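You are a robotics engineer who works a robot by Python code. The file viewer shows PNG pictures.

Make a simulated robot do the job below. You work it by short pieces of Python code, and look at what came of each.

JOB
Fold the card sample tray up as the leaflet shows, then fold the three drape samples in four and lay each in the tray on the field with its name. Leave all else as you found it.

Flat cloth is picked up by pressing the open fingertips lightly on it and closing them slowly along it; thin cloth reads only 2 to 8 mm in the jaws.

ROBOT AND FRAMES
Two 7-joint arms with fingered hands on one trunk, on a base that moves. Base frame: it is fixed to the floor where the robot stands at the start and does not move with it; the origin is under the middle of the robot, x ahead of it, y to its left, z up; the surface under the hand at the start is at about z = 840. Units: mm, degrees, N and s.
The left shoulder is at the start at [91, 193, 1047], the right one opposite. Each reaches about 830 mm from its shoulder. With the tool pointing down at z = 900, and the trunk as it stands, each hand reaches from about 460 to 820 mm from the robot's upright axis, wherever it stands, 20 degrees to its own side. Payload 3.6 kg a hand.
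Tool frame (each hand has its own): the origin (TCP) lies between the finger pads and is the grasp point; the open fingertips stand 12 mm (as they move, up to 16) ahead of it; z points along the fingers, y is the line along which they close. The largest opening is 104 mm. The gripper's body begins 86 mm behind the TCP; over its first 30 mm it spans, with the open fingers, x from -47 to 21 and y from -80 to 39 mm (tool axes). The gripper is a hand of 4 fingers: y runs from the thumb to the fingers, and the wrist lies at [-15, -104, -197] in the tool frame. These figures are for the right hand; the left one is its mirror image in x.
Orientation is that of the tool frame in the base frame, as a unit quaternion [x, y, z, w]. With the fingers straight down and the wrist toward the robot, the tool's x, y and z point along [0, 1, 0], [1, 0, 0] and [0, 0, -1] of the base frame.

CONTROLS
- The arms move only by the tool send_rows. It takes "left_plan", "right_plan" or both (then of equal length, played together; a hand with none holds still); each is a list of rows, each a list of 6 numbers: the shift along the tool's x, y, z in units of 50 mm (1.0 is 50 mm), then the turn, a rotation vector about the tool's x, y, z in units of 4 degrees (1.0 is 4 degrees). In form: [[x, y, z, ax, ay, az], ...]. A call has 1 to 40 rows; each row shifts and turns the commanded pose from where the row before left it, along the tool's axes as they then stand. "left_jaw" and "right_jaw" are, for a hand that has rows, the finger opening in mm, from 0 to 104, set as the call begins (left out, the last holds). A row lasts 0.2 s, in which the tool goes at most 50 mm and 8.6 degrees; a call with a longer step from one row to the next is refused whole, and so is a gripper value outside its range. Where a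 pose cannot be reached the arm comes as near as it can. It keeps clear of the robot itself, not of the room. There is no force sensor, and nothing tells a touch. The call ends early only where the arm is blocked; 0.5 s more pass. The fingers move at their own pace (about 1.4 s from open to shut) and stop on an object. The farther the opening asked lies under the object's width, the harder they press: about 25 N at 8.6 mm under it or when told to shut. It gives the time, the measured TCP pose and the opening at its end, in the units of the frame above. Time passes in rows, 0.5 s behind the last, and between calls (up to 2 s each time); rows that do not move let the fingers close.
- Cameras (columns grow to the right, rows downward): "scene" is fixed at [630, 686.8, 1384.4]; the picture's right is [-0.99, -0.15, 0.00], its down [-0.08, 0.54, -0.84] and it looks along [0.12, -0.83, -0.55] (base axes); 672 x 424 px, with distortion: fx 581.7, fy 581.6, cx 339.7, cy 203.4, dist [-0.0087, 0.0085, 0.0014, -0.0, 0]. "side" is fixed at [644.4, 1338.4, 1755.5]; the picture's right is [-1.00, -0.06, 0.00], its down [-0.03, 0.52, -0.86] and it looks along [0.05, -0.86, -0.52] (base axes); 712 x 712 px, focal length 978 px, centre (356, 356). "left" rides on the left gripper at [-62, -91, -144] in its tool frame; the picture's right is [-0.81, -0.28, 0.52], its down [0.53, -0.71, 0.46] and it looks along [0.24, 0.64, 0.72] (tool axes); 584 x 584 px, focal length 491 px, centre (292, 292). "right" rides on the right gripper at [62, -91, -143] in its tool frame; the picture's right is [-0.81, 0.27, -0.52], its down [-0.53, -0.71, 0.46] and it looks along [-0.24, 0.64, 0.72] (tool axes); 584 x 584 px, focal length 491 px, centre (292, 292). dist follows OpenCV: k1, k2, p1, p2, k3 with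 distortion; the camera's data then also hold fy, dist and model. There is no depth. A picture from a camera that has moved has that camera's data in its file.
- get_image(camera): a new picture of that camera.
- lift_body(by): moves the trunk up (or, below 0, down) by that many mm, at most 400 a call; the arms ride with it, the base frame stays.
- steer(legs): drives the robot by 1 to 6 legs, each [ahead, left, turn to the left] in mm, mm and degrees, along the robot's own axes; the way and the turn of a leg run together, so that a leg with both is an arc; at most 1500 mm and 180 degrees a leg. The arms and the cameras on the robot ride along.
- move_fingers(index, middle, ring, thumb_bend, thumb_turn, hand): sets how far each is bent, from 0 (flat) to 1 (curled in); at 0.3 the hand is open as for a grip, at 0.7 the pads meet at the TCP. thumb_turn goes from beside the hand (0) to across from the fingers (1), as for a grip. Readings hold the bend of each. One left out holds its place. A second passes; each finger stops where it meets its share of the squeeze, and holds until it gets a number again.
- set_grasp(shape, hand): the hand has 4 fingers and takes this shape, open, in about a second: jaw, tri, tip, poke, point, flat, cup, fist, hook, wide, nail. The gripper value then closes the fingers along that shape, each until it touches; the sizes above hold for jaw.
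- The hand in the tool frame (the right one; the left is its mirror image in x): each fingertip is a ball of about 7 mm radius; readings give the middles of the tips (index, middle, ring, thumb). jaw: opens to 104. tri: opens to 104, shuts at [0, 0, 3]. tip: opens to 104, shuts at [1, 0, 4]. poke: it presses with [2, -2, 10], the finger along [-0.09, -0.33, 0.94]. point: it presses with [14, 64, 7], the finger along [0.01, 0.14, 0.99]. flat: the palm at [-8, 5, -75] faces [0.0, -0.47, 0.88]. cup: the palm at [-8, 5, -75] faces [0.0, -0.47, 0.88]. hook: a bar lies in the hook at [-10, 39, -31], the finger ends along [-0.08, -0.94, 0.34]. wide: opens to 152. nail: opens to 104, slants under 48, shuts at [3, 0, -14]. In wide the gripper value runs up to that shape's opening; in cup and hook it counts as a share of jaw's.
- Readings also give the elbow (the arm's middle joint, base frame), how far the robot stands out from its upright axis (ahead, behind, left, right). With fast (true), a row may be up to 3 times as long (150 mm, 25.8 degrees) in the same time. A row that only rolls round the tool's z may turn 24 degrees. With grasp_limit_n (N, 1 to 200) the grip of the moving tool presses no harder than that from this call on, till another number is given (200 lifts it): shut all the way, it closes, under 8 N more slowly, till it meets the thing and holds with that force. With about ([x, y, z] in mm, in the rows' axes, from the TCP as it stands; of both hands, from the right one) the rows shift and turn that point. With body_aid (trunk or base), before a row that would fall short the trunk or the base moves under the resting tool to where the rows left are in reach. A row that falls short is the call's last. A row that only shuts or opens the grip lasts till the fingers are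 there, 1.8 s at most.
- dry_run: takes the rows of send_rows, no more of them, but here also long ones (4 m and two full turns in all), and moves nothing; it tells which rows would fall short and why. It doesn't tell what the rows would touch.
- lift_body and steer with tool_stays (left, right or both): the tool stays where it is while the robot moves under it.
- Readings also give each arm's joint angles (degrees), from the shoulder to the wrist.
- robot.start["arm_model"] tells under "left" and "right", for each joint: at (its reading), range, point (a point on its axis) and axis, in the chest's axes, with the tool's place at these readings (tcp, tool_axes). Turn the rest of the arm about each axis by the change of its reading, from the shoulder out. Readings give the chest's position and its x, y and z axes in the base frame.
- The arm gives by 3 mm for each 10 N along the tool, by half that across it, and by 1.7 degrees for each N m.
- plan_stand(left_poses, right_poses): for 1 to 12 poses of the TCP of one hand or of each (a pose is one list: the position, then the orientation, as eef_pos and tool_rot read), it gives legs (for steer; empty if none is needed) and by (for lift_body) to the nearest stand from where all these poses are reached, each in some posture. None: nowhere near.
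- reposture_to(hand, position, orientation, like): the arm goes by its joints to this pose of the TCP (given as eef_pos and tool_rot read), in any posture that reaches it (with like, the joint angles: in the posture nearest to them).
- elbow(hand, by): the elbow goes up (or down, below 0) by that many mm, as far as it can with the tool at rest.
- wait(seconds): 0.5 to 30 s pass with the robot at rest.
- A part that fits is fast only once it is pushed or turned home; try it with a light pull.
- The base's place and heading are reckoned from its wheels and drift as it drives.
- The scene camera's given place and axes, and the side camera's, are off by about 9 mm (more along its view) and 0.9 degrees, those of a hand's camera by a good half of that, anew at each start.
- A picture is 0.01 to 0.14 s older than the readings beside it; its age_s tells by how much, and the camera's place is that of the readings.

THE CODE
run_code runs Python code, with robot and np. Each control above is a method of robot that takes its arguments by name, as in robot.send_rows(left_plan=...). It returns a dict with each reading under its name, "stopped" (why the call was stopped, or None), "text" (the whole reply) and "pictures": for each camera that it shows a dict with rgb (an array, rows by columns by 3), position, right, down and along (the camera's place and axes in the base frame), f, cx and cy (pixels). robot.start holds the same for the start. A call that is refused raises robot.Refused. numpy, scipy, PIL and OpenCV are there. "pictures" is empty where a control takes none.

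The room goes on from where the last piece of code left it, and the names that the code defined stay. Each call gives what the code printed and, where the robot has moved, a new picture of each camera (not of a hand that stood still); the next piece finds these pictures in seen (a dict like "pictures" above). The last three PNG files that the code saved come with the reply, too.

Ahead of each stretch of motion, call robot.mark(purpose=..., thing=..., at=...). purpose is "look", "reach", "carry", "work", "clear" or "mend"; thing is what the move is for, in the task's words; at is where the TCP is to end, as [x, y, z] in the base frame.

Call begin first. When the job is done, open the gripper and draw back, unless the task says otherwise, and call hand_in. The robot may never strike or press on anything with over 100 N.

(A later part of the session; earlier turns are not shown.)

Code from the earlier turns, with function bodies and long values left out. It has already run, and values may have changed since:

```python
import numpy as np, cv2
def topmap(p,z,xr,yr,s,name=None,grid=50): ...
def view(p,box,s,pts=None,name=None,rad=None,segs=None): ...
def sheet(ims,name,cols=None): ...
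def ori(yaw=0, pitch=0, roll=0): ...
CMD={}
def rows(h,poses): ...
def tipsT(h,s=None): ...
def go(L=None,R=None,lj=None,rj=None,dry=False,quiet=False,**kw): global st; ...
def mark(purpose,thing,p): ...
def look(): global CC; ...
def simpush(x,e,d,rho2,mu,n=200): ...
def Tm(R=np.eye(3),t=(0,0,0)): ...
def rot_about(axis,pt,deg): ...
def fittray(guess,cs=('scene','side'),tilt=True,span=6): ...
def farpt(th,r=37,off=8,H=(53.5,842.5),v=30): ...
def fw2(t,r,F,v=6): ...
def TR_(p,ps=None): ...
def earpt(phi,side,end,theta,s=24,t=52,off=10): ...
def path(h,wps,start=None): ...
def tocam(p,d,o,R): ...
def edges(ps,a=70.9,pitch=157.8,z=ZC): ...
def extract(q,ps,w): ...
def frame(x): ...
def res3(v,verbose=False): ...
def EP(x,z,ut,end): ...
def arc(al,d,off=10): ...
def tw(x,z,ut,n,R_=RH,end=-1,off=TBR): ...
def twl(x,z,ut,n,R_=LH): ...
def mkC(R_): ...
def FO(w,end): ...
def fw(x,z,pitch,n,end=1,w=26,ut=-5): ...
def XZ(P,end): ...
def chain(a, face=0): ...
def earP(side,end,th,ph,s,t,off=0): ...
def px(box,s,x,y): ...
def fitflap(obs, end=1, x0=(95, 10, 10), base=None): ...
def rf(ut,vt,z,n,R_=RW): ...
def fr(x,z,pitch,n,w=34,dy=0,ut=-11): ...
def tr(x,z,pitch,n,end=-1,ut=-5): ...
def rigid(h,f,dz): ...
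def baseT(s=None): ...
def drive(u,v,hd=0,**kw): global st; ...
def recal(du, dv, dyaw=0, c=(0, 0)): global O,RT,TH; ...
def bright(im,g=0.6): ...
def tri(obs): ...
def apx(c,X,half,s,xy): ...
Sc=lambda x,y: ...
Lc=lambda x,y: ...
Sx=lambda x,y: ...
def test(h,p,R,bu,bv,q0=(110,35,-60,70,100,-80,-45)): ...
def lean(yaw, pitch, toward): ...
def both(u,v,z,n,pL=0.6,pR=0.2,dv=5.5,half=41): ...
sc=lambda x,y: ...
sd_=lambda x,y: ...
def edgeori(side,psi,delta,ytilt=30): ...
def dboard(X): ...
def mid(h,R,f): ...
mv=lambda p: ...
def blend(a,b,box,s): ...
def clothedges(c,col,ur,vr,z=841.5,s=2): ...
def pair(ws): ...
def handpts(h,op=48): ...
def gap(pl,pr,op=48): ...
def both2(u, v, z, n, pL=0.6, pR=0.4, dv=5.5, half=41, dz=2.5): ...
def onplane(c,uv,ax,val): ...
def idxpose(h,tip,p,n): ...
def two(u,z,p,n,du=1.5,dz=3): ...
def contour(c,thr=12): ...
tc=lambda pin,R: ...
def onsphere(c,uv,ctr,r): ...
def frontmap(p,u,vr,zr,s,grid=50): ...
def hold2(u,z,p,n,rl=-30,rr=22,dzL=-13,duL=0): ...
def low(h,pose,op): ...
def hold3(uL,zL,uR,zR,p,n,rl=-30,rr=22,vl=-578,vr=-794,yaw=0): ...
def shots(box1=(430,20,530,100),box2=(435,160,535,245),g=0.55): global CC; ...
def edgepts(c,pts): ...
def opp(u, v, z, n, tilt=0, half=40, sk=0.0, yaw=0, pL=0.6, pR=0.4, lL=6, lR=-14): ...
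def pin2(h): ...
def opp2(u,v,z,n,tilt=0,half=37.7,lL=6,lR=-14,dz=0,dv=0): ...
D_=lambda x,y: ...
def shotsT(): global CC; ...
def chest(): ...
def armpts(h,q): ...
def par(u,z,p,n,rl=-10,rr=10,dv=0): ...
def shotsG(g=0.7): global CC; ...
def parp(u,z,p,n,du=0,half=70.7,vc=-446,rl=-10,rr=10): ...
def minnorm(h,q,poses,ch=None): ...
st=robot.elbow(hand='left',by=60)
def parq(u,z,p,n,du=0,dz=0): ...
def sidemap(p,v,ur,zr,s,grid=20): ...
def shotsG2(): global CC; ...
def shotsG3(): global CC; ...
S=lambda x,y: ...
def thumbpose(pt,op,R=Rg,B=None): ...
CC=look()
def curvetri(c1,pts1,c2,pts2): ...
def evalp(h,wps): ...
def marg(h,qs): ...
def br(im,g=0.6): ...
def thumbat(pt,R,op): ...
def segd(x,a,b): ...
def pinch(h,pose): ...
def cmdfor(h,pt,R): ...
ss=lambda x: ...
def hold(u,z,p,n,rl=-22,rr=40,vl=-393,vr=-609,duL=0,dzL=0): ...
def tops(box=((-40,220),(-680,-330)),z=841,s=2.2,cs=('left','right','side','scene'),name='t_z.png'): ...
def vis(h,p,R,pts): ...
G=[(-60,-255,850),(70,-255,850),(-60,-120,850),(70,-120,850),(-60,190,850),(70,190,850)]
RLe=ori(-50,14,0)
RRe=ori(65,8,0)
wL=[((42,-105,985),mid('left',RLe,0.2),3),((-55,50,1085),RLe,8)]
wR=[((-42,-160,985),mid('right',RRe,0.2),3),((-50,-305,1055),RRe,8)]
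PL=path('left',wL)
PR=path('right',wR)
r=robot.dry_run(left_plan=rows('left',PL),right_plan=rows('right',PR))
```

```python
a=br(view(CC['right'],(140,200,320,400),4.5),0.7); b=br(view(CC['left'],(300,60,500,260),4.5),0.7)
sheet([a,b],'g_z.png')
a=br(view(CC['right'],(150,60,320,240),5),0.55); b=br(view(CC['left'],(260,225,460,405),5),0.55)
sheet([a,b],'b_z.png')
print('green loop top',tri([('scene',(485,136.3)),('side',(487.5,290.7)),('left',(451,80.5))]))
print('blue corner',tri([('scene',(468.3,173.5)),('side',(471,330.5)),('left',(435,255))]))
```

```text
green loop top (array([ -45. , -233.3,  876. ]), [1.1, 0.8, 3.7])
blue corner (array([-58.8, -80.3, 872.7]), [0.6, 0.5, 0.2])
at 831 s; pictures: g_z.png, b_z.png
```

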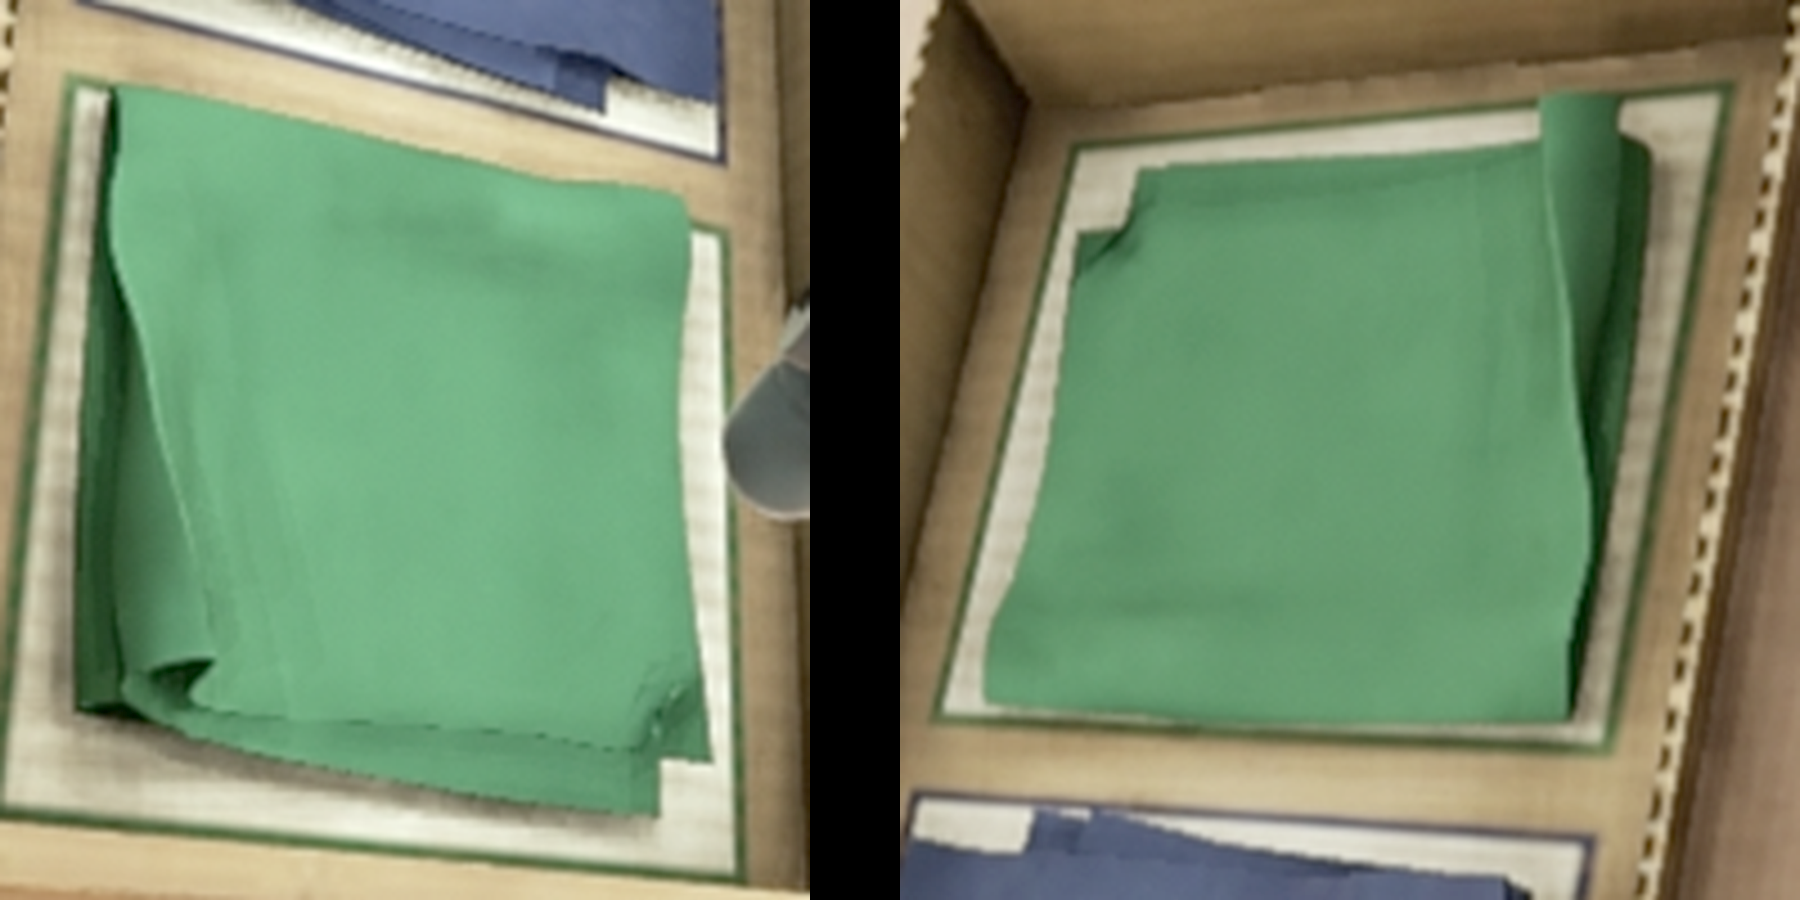

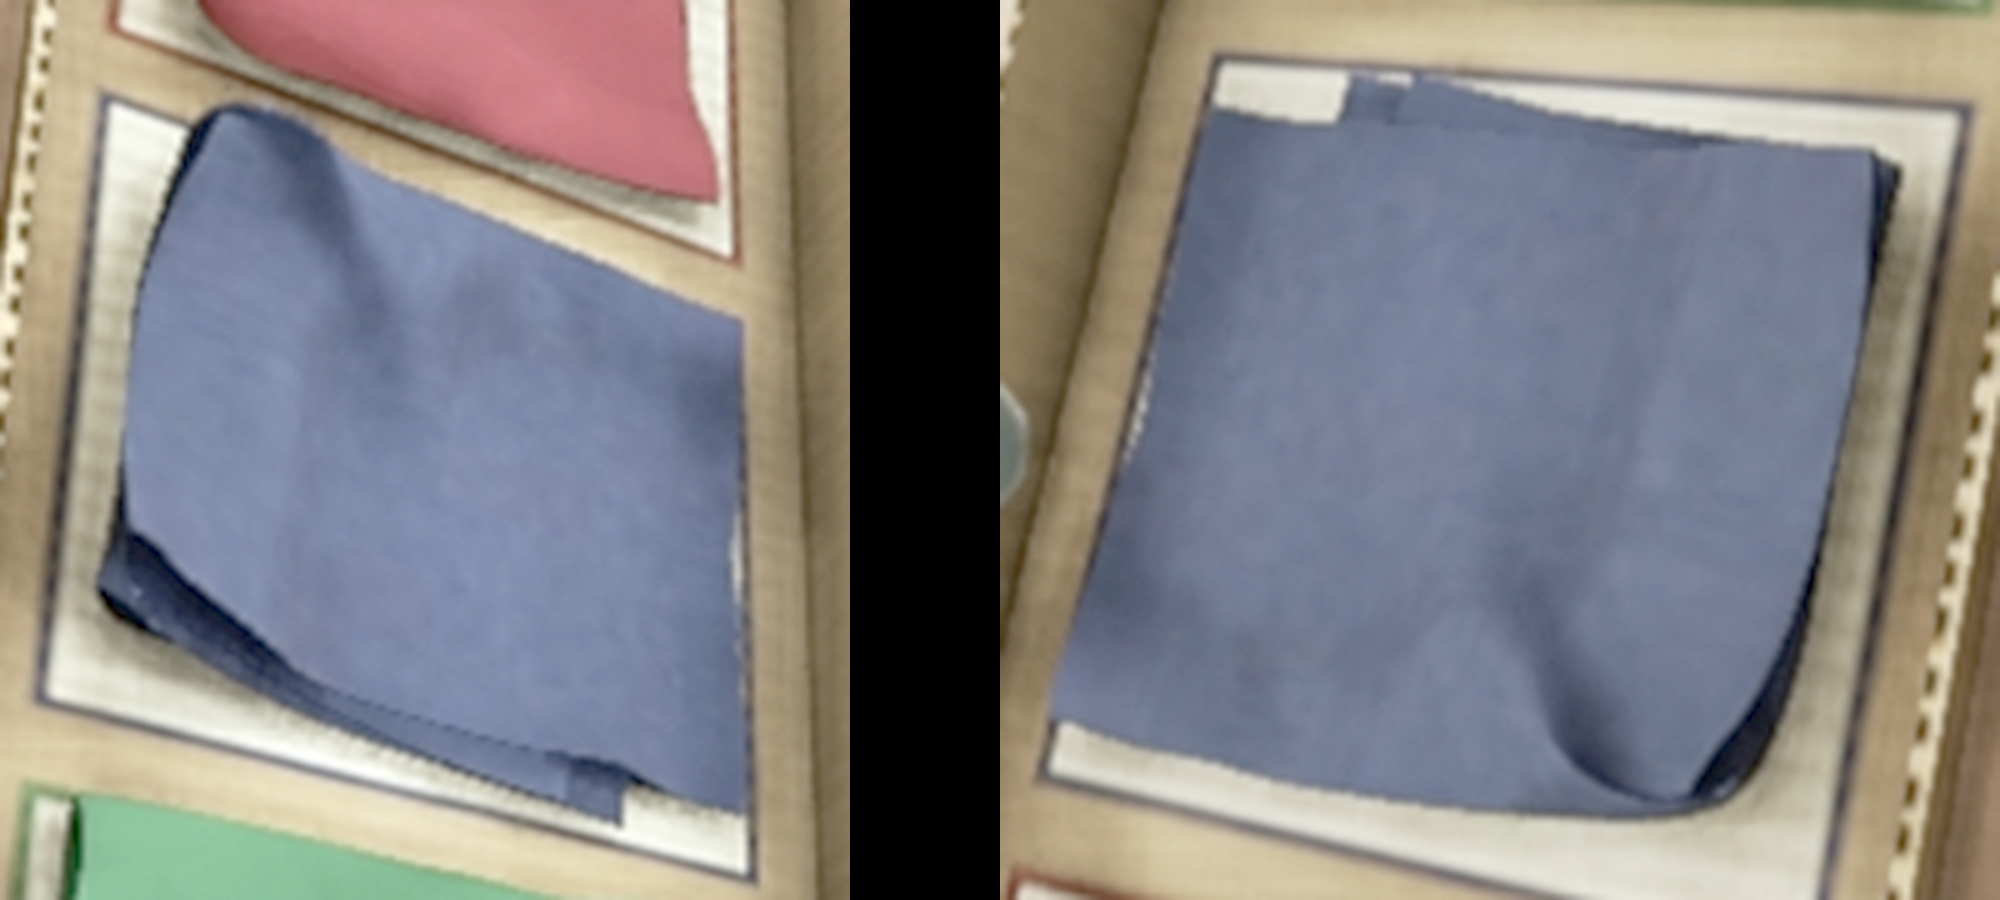

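```python
a=br(view(CC['right'],(160,140,310,235),10),0.45); a.save('b1.png')
b=br(view(CC['left'],(290,230,450,290),10),0.45); b.save('b2.png')
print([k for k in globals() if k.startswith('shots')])
for nm,uR,uL in (('top far',(299,222.5),(302.5,246.5)),('mid',(274.3,225),(329,239)),('inner',(263,219),(342.5,240))):
    print(nm,tri([('right',uR),('left',uL)]))
```

```text
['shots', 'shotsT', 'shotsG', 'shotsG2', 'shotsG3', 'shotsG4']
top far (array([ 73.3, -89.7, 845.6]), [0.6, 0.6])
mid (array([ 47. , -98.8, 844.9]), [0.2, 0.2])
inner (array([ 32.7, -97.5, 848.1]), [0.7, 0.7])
at 831 s; pictures: b1.png, b2.png
```

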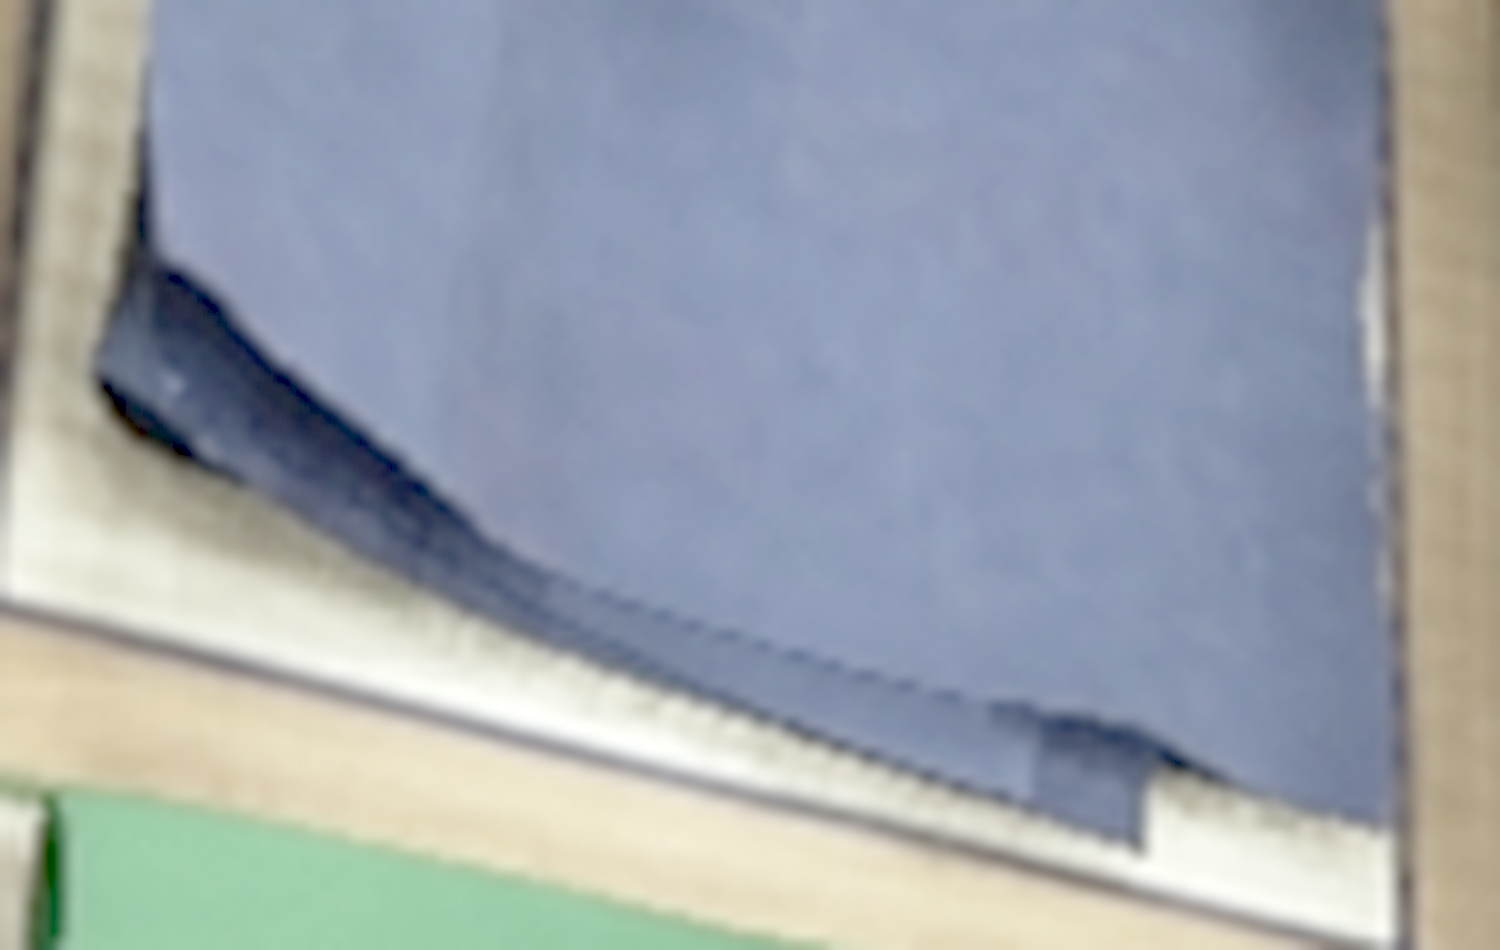

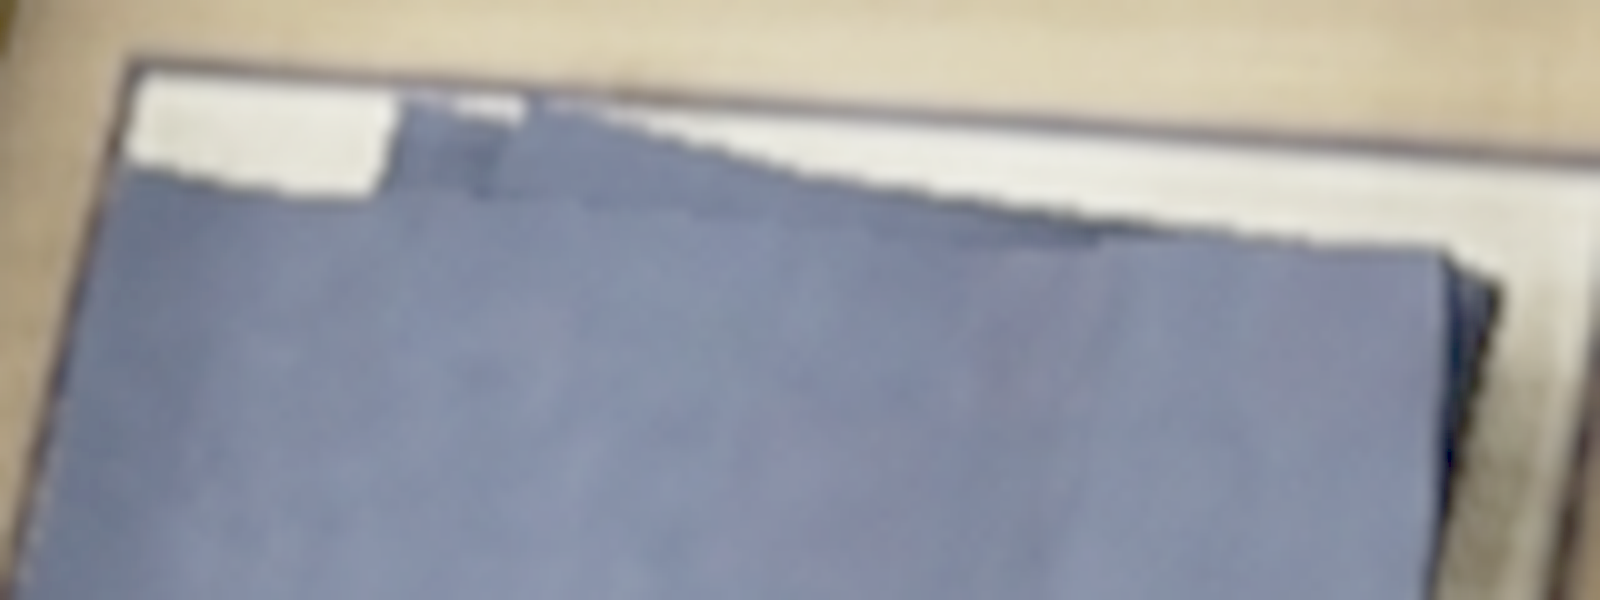

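```python
a=br(view(CC['right'],(165,0,310,115),7),0.6); b=br(view(CC['left'],(220,390,430,584),4.4),0.6)
sheet([a,b],'r_z.png')
print('red near-right',tri([('scene',(435,216.3)),('side',(439.7,372)),('left',(393,432))]))
print('blue lower near corner',tri([('right',(169.7,177.5)),('left',(440,258.5))]))
print('blue top near corner',tri([('right',(176,166.5)),('left',(434.3,255))]))
print('blue near spine corner',tri([('right',(193,82)),('left',(398,385)),('scene',(447,202.5))]))
shotsF=dict(CC)
for n in ('set_grasp',): pass
print(st['left_fingertips'],st['right_fingertips'])
```

```text
red near-right (array([-47.8,  56.7, 860.8]), [0.2, 0.2, 0.0])
blue lower near corner (array([-58.8, -83.6, 855.4]), [0.3, 0.3])
blue top near corner (array([-57.4, -81.3, 869.7]), [0.3, 0.4])
blue near spine corner (array([-49.5,  20.4, 868.1]), [2.9, 3.9, 2.9])
[[0.8, 41.8, 3.4], [9.3, -3.8, -47.0], [25.0, -6.8, -56.7], [-0.4, -43.1, 2.8]] [[0.2, 41.9, 3.8], [-7.8, -2.1, -46.4], [-25.0, -6.9, -55.0], [0.0, -42.9, 3.3]]
at 831 s; pictures: none, as the robot has not moved
```

View /workdir/runs/start0/r_z.png

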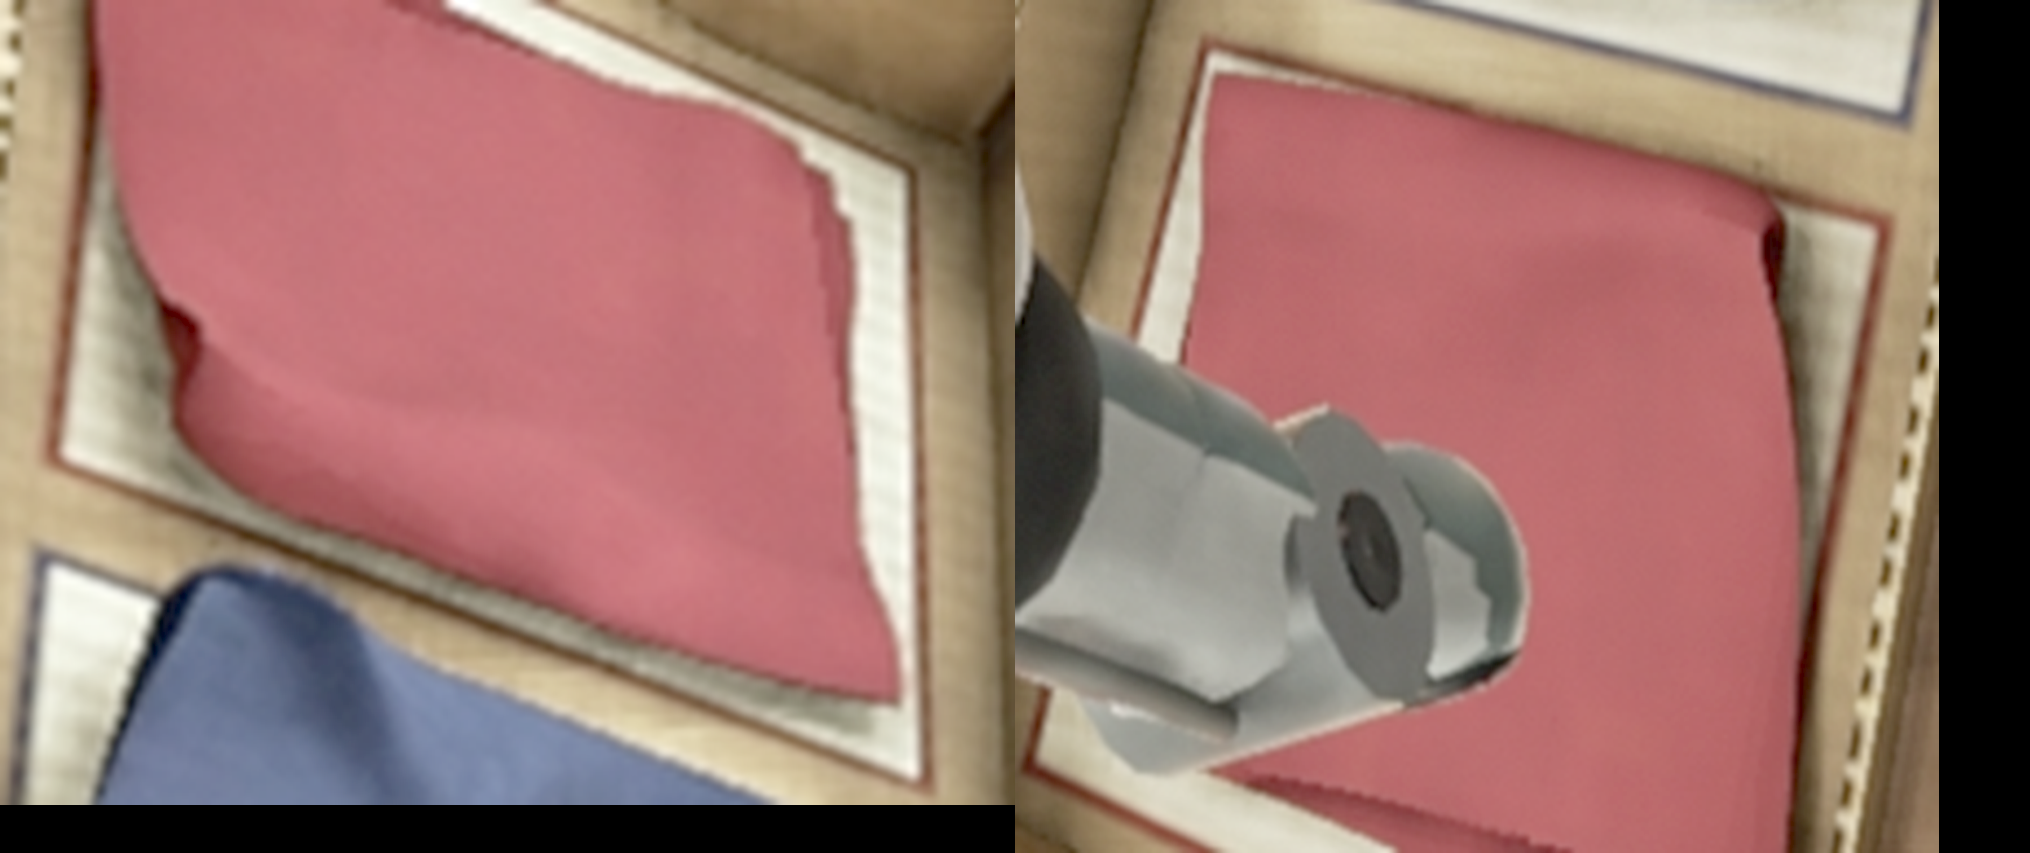

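```python
A=np.array([0,0,843.])
cL=[(442.5,82),(443,100),(446,120),(449,140),(452,160)]
cR=[(187.5,346),(183,320),(177,296),(171,274),(166,256),(165,240)]
o=curvetri('left',cL,'right',cR)
print('near side of roll',tri([('left',(460,81)),('right',(168,352))]))
a=topmap(CC['left'],846,(-10,100),(-125,-45),9); b=topmap(CC['right'],846,(-10,100),(-125,-45),9)
sheet([br(a,0.5),br(b,0.5)],'bb.png')
```

```text
(442.5, 82) [ -40.8 -233.6  874.9] 0.1 0.24 239
(443, 100) [ -42.8 -218.9  870.8] 0.1 0.92 225
(446, 120) [ -48.  -200.2  869.7] 0.1 1.9 208
(449, 140) [ -52.6 -183.1  866.7] 0.1 2.8 192
(452, 160) [ -57.2 -166.2  863.9] 0.1 3.82 177
near side of roll (array([ -51.7, -241.1,  864.1]), [0.8, 1.0])
at 831 s; pictures: bb.png
```

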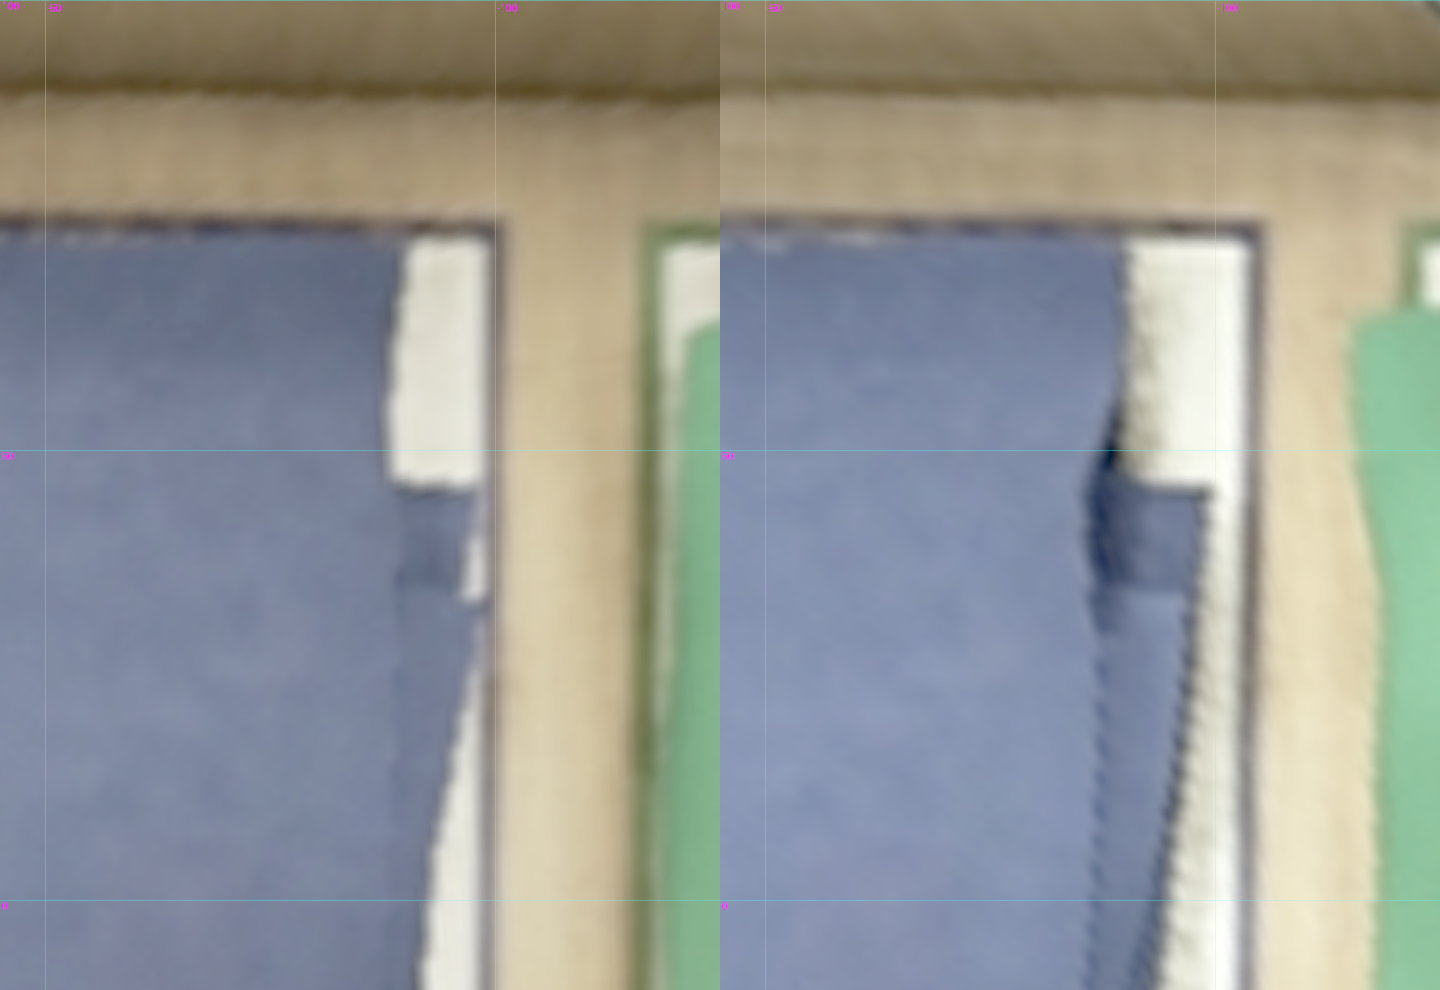

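```python
Rg=lean(95,0.4,0); BR=np.array([-1.5,3.0,3.0])
tc=lambda p,R: np.array(p,float)-BR-R@np.array([0,0,3.8])
wR=[(tc((-22,-235,950),Rg),mid('right',Rg,0.85),5),(tc((-17,-211,888),Rg),Rg,4),(tc((-35,-211,873),Rg),None,3),(tc((-48,-211,864),Rg),None,3),(tc((-55,-211,858.5),Rg),None,3),(None,None,2),(tc((-54,-211,905),Rg),None,4)]
evalp('right',wR); PR=path('right',wR)
print([low('right',p,14)[0] for p in PR]); print(min(gap(CMD['left'],p,70) for p in PR))
def wallgap(h,pose,op,b):
    A_=handpts(h,op); a=pose[0]+b+A_[:,:3]@pose[1].T; r=A_[:,3]; dz=np.maximum(a[:,2]-887,0); out=[]
    for d in (a[:,0]+80,93.5-a[:,0],a[:,1]+272):
        d=np.where(d>0,d,np.minimum(d+10,0)); out.append(round(float((np.hypot(d,dz)-r).min()),1))
    return out
print(np.min([wallgap('right',p,14,BR) for p in PR],0))
r=robot.dry_run(right_plan=rows('right',PR)); print(r['text'][:60])
```

```text
right q end [109.  24. -59. 100.  94. -83. -23.] min/max q6 -96 -79 elbow [-148. -549.  982.] min elbow z 957.0
[1024.4, 1003.5, 980.2, 957.3, 937.4, 919.2, 901.4, 886.2, 875.7, 869.4, 864.6, 860.7, 857.2, 854.2, 851.7, 849.3, 847.1, 846.2, 846.2, 846.2, 852.2, 866.0, 881.5, 892.7]
186.01901719039284
[11.2 81.  14.2]
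every row is in reach
right fingertips at the last pose, as
at 831 s; pictures: scene, side
```

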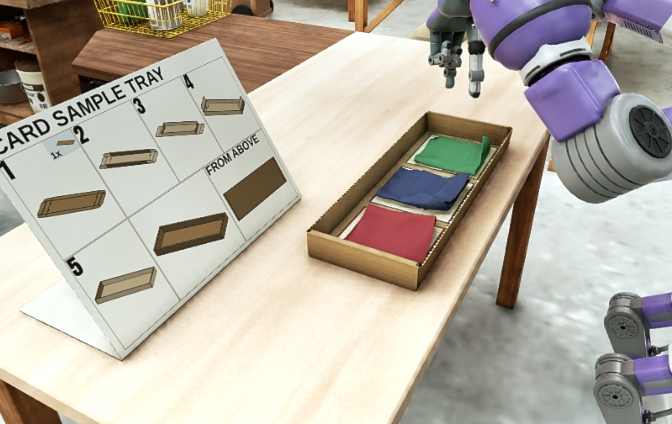

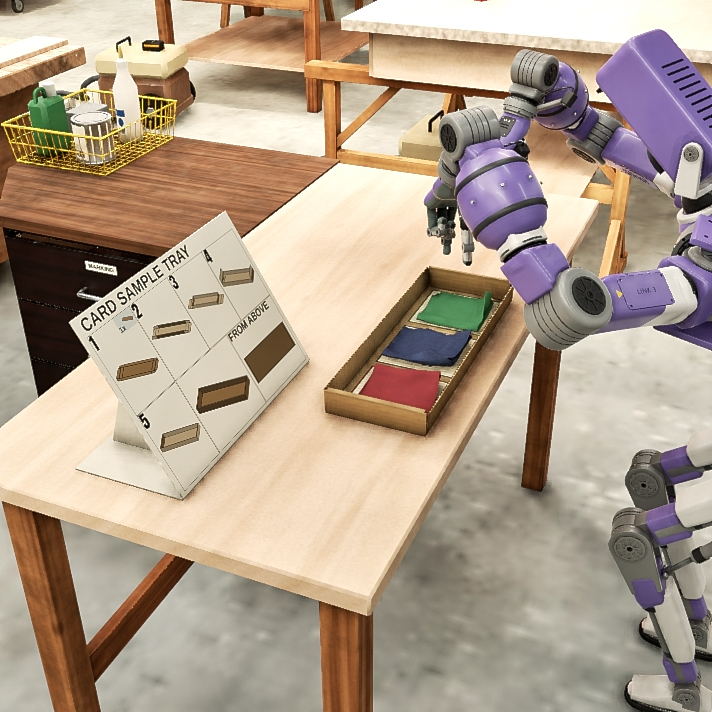

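```python
mark('mend','green sample: smooth the standing fold',wR[4][0])
go(None,wR,rj=14)
look()
a=br(view(CC['left'],(300,40,520,260),4),0.7); b=br(view(CC['scene'],(400,110,520,220),8),0.7)
sheet([a,b],'g_z.png')
```

```text
t 836.3 stopped None
right pos [ -54.9 -209.6  909.7] err [-2.4  4.4  3.9] rot err [0.3 0.  0.2] open 12.8 q [109.2, 23.6, -57.7, 100.2, 93.6, -83.4, -22.7]
   tips [[-58.0, -195.7, 905.7], [-45.5, -212.3, 956.6], [-29.4, -214.0, 964.7], [-53.1, -225.2, 906.5]] tool [[1.8, 14.1, 4.0], [-9.2, -3.7, -46.9], [-25.0, -6.9, -55.0], [-0.4, -15.7, 3.2]]
>> right joints allow a turn about the tool's z of: [210.0, -140.0]
at 836 s; pictures: scene, right, side, g_z.png
```

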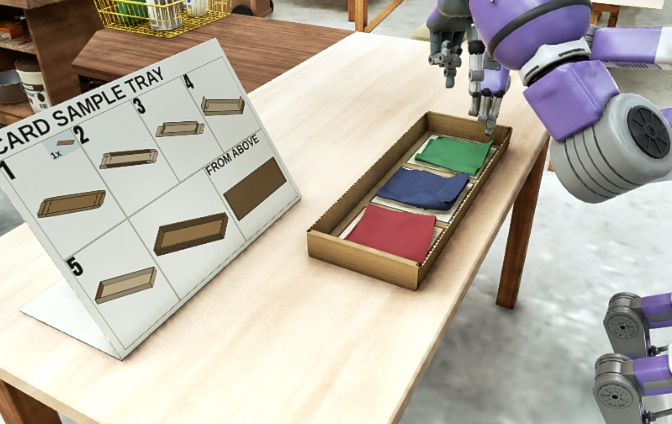

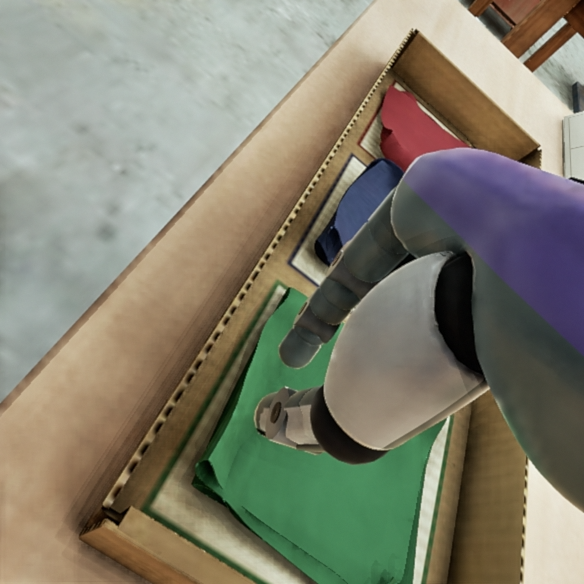

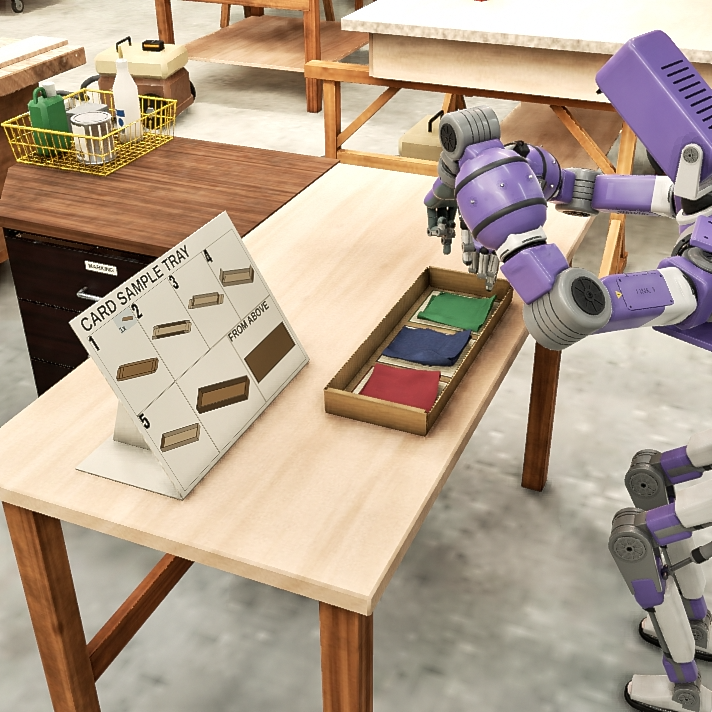

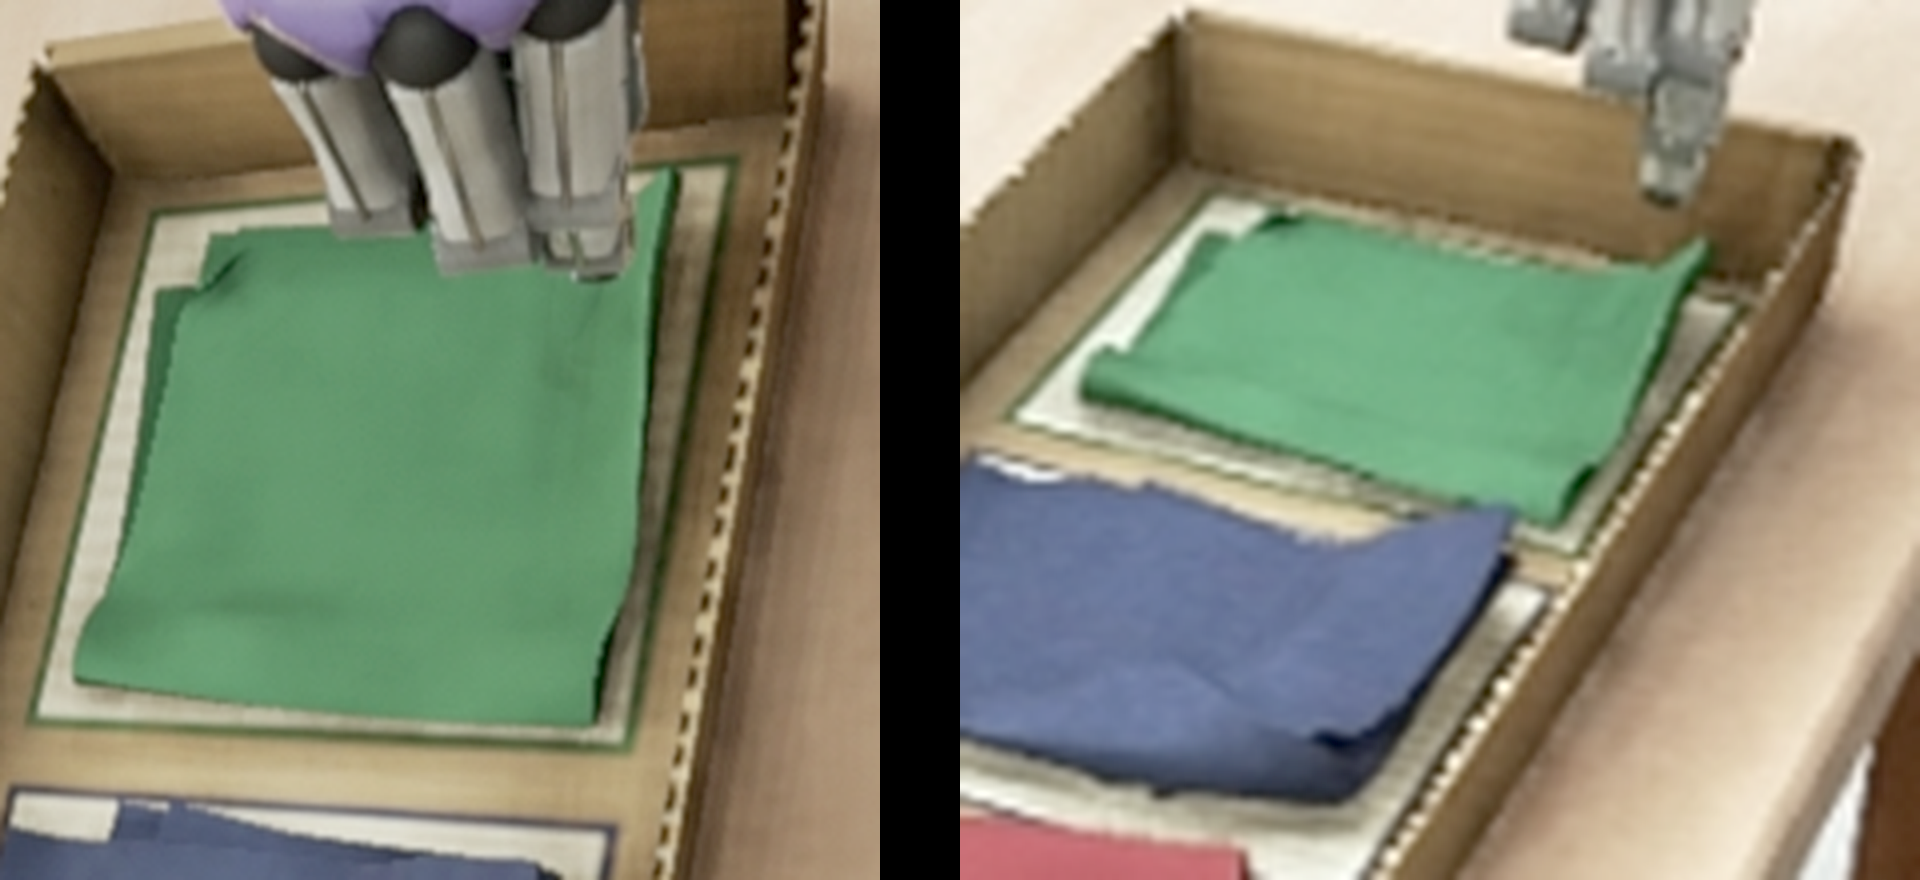

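```python
print('green corner',tri([('left',(467,82.5)),('scene',(493,140)),('right',(198,462))]))
def pd(th,ix,z,pit=0.4):
    th=np.array(th,float); ix=np.array(ix,float); d=ix-th; R=ori(np.degrees(np.arctan2(d[1],d[0])),pit,0)
    return np.r_[(th+ix)/2,z]-BR-R@np.array([0,0,3.8]),R,np.linalg.norm(d)-15.3
BR=np.array([-1.5,3.5,3.5])
p1,R1,op1=pd((28.5,-94.5),(72.5,-82.5),862); print(p1,op1)
wR=[((15,-140,905),mid('right',R1,0.6),7),(p1+[-3,-4,18],R1,5),(p1,None,3)]
evalp('right',wR); PR=path('right',wR)
print(min(gap(CMD['left'],p,70) for p in PR),np.min([wallgap('right',p,op1,BR) for p in PR],0),wallgap('right',(p1-[0,0,13],R1),op1,BR))
r=robot.dry_run(right_plan=rows('right',PR)); print(r['text'][:60],np.linalg.norm(np.array(rows('right',PR))[:,3:],axis=1).max()*4)
```

```text
green corner (array([ -59.1, -240.1,  865.7]), [2.0, 1.0, 4.5])
[ 52.02559402 -91.99301981 862.2999074 ] 30.307017003965516
right q end [115.  -2. -74.  79.  44. -86.  60.] min/max q6 -88 -78 elbow [-130. -403.  998.] min elbow z 981.0
65.85528190325763 [27.7  5.3 40.8] [73.8, -0.4, 137.7]
every row is in reach
right fingertips at the last pose, as  6.835275539737908
at 836 s; pictures: scene, side
```

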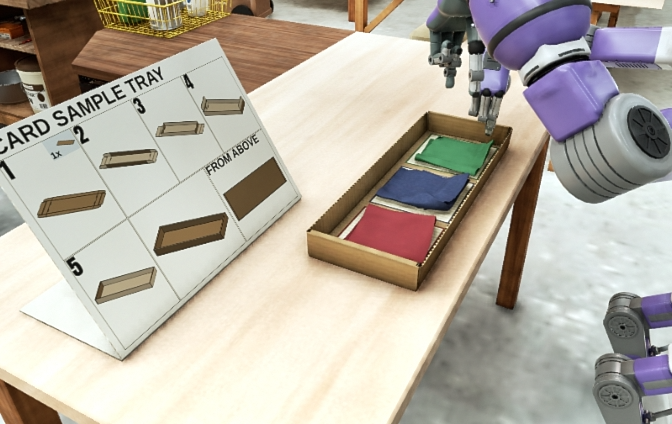

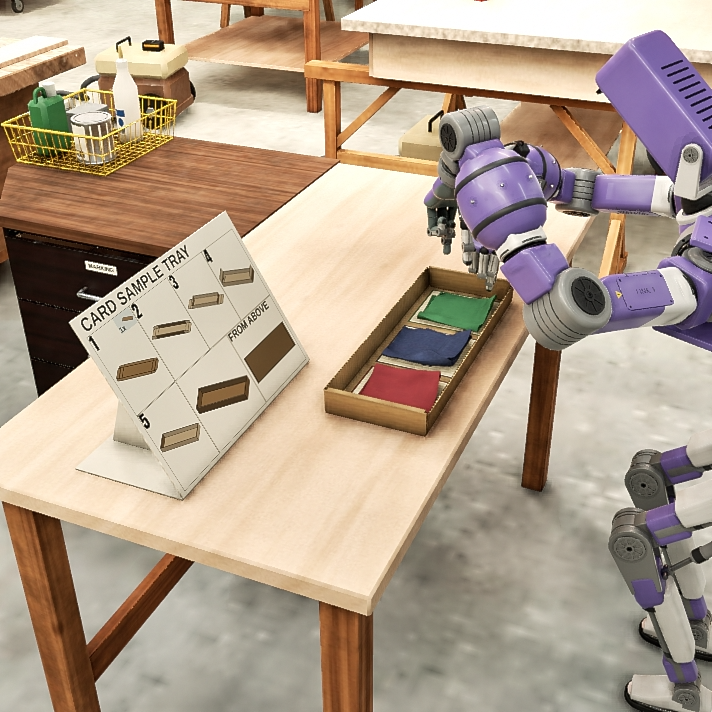

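```python
p1,R1,op1=pd((28.5,-94.5),(69,-81),862); print(p1,op1,wallgap('right',(p1-[0,0,12],R1),op1,BR))
wR=[((15,-140,905),mid('right',R1,0.6),7),(p1+[-3,-4,18],R1,5),(p1,None,3)]
mark('mend','blue sample: draw the lower half out square',p1)
go(None,wR,rj=op1)
look()
tp=tipsT('right')
a=br(view(CC['right'],(170,280,400,520),4,pts=[tp[0],tp[3],tp[0]-[0,0,tp[0][2]-845],tp[3]-[0,0,tp[3][2]-846]],rad=None),0.5)
b=br(topmap(CC['right'],846,(-10,100),(-135,-45),8.7),0.5)
sheet([a,b],'b_z.png')
```

```text
[ 50.27516742 -91.24161086 862.2999074 ] 27.390748412273123 [73.9, 3.5, 139.0]
t 839.5 stopped None
right pos [ 44.6 -85.8 865.1] err [-5.6  5.5  2.8] rot err [0.3 0.4 0.8] open 25.3 q [115.8, -1.7, -73.8, 80.0, 46.5, -84.4, 57.3]
   tips [[63.8, -79.7, 861.3], [44.9, -95.8, 912.0], [47.2, -111.8, 920.0], [24.4, -93.1, 863.0]] tool [[-0.6, 20.1, 3.5], [-9.2, -3.7, -46.9], [-25.0, -6.9, -55.0], [-0.2, -21.5, 2.4]]
>> right joints allow a turn about the tool's z of: [50.0, -90.0]
at 840 s; pictures: scene, right, side, b_z.png
```

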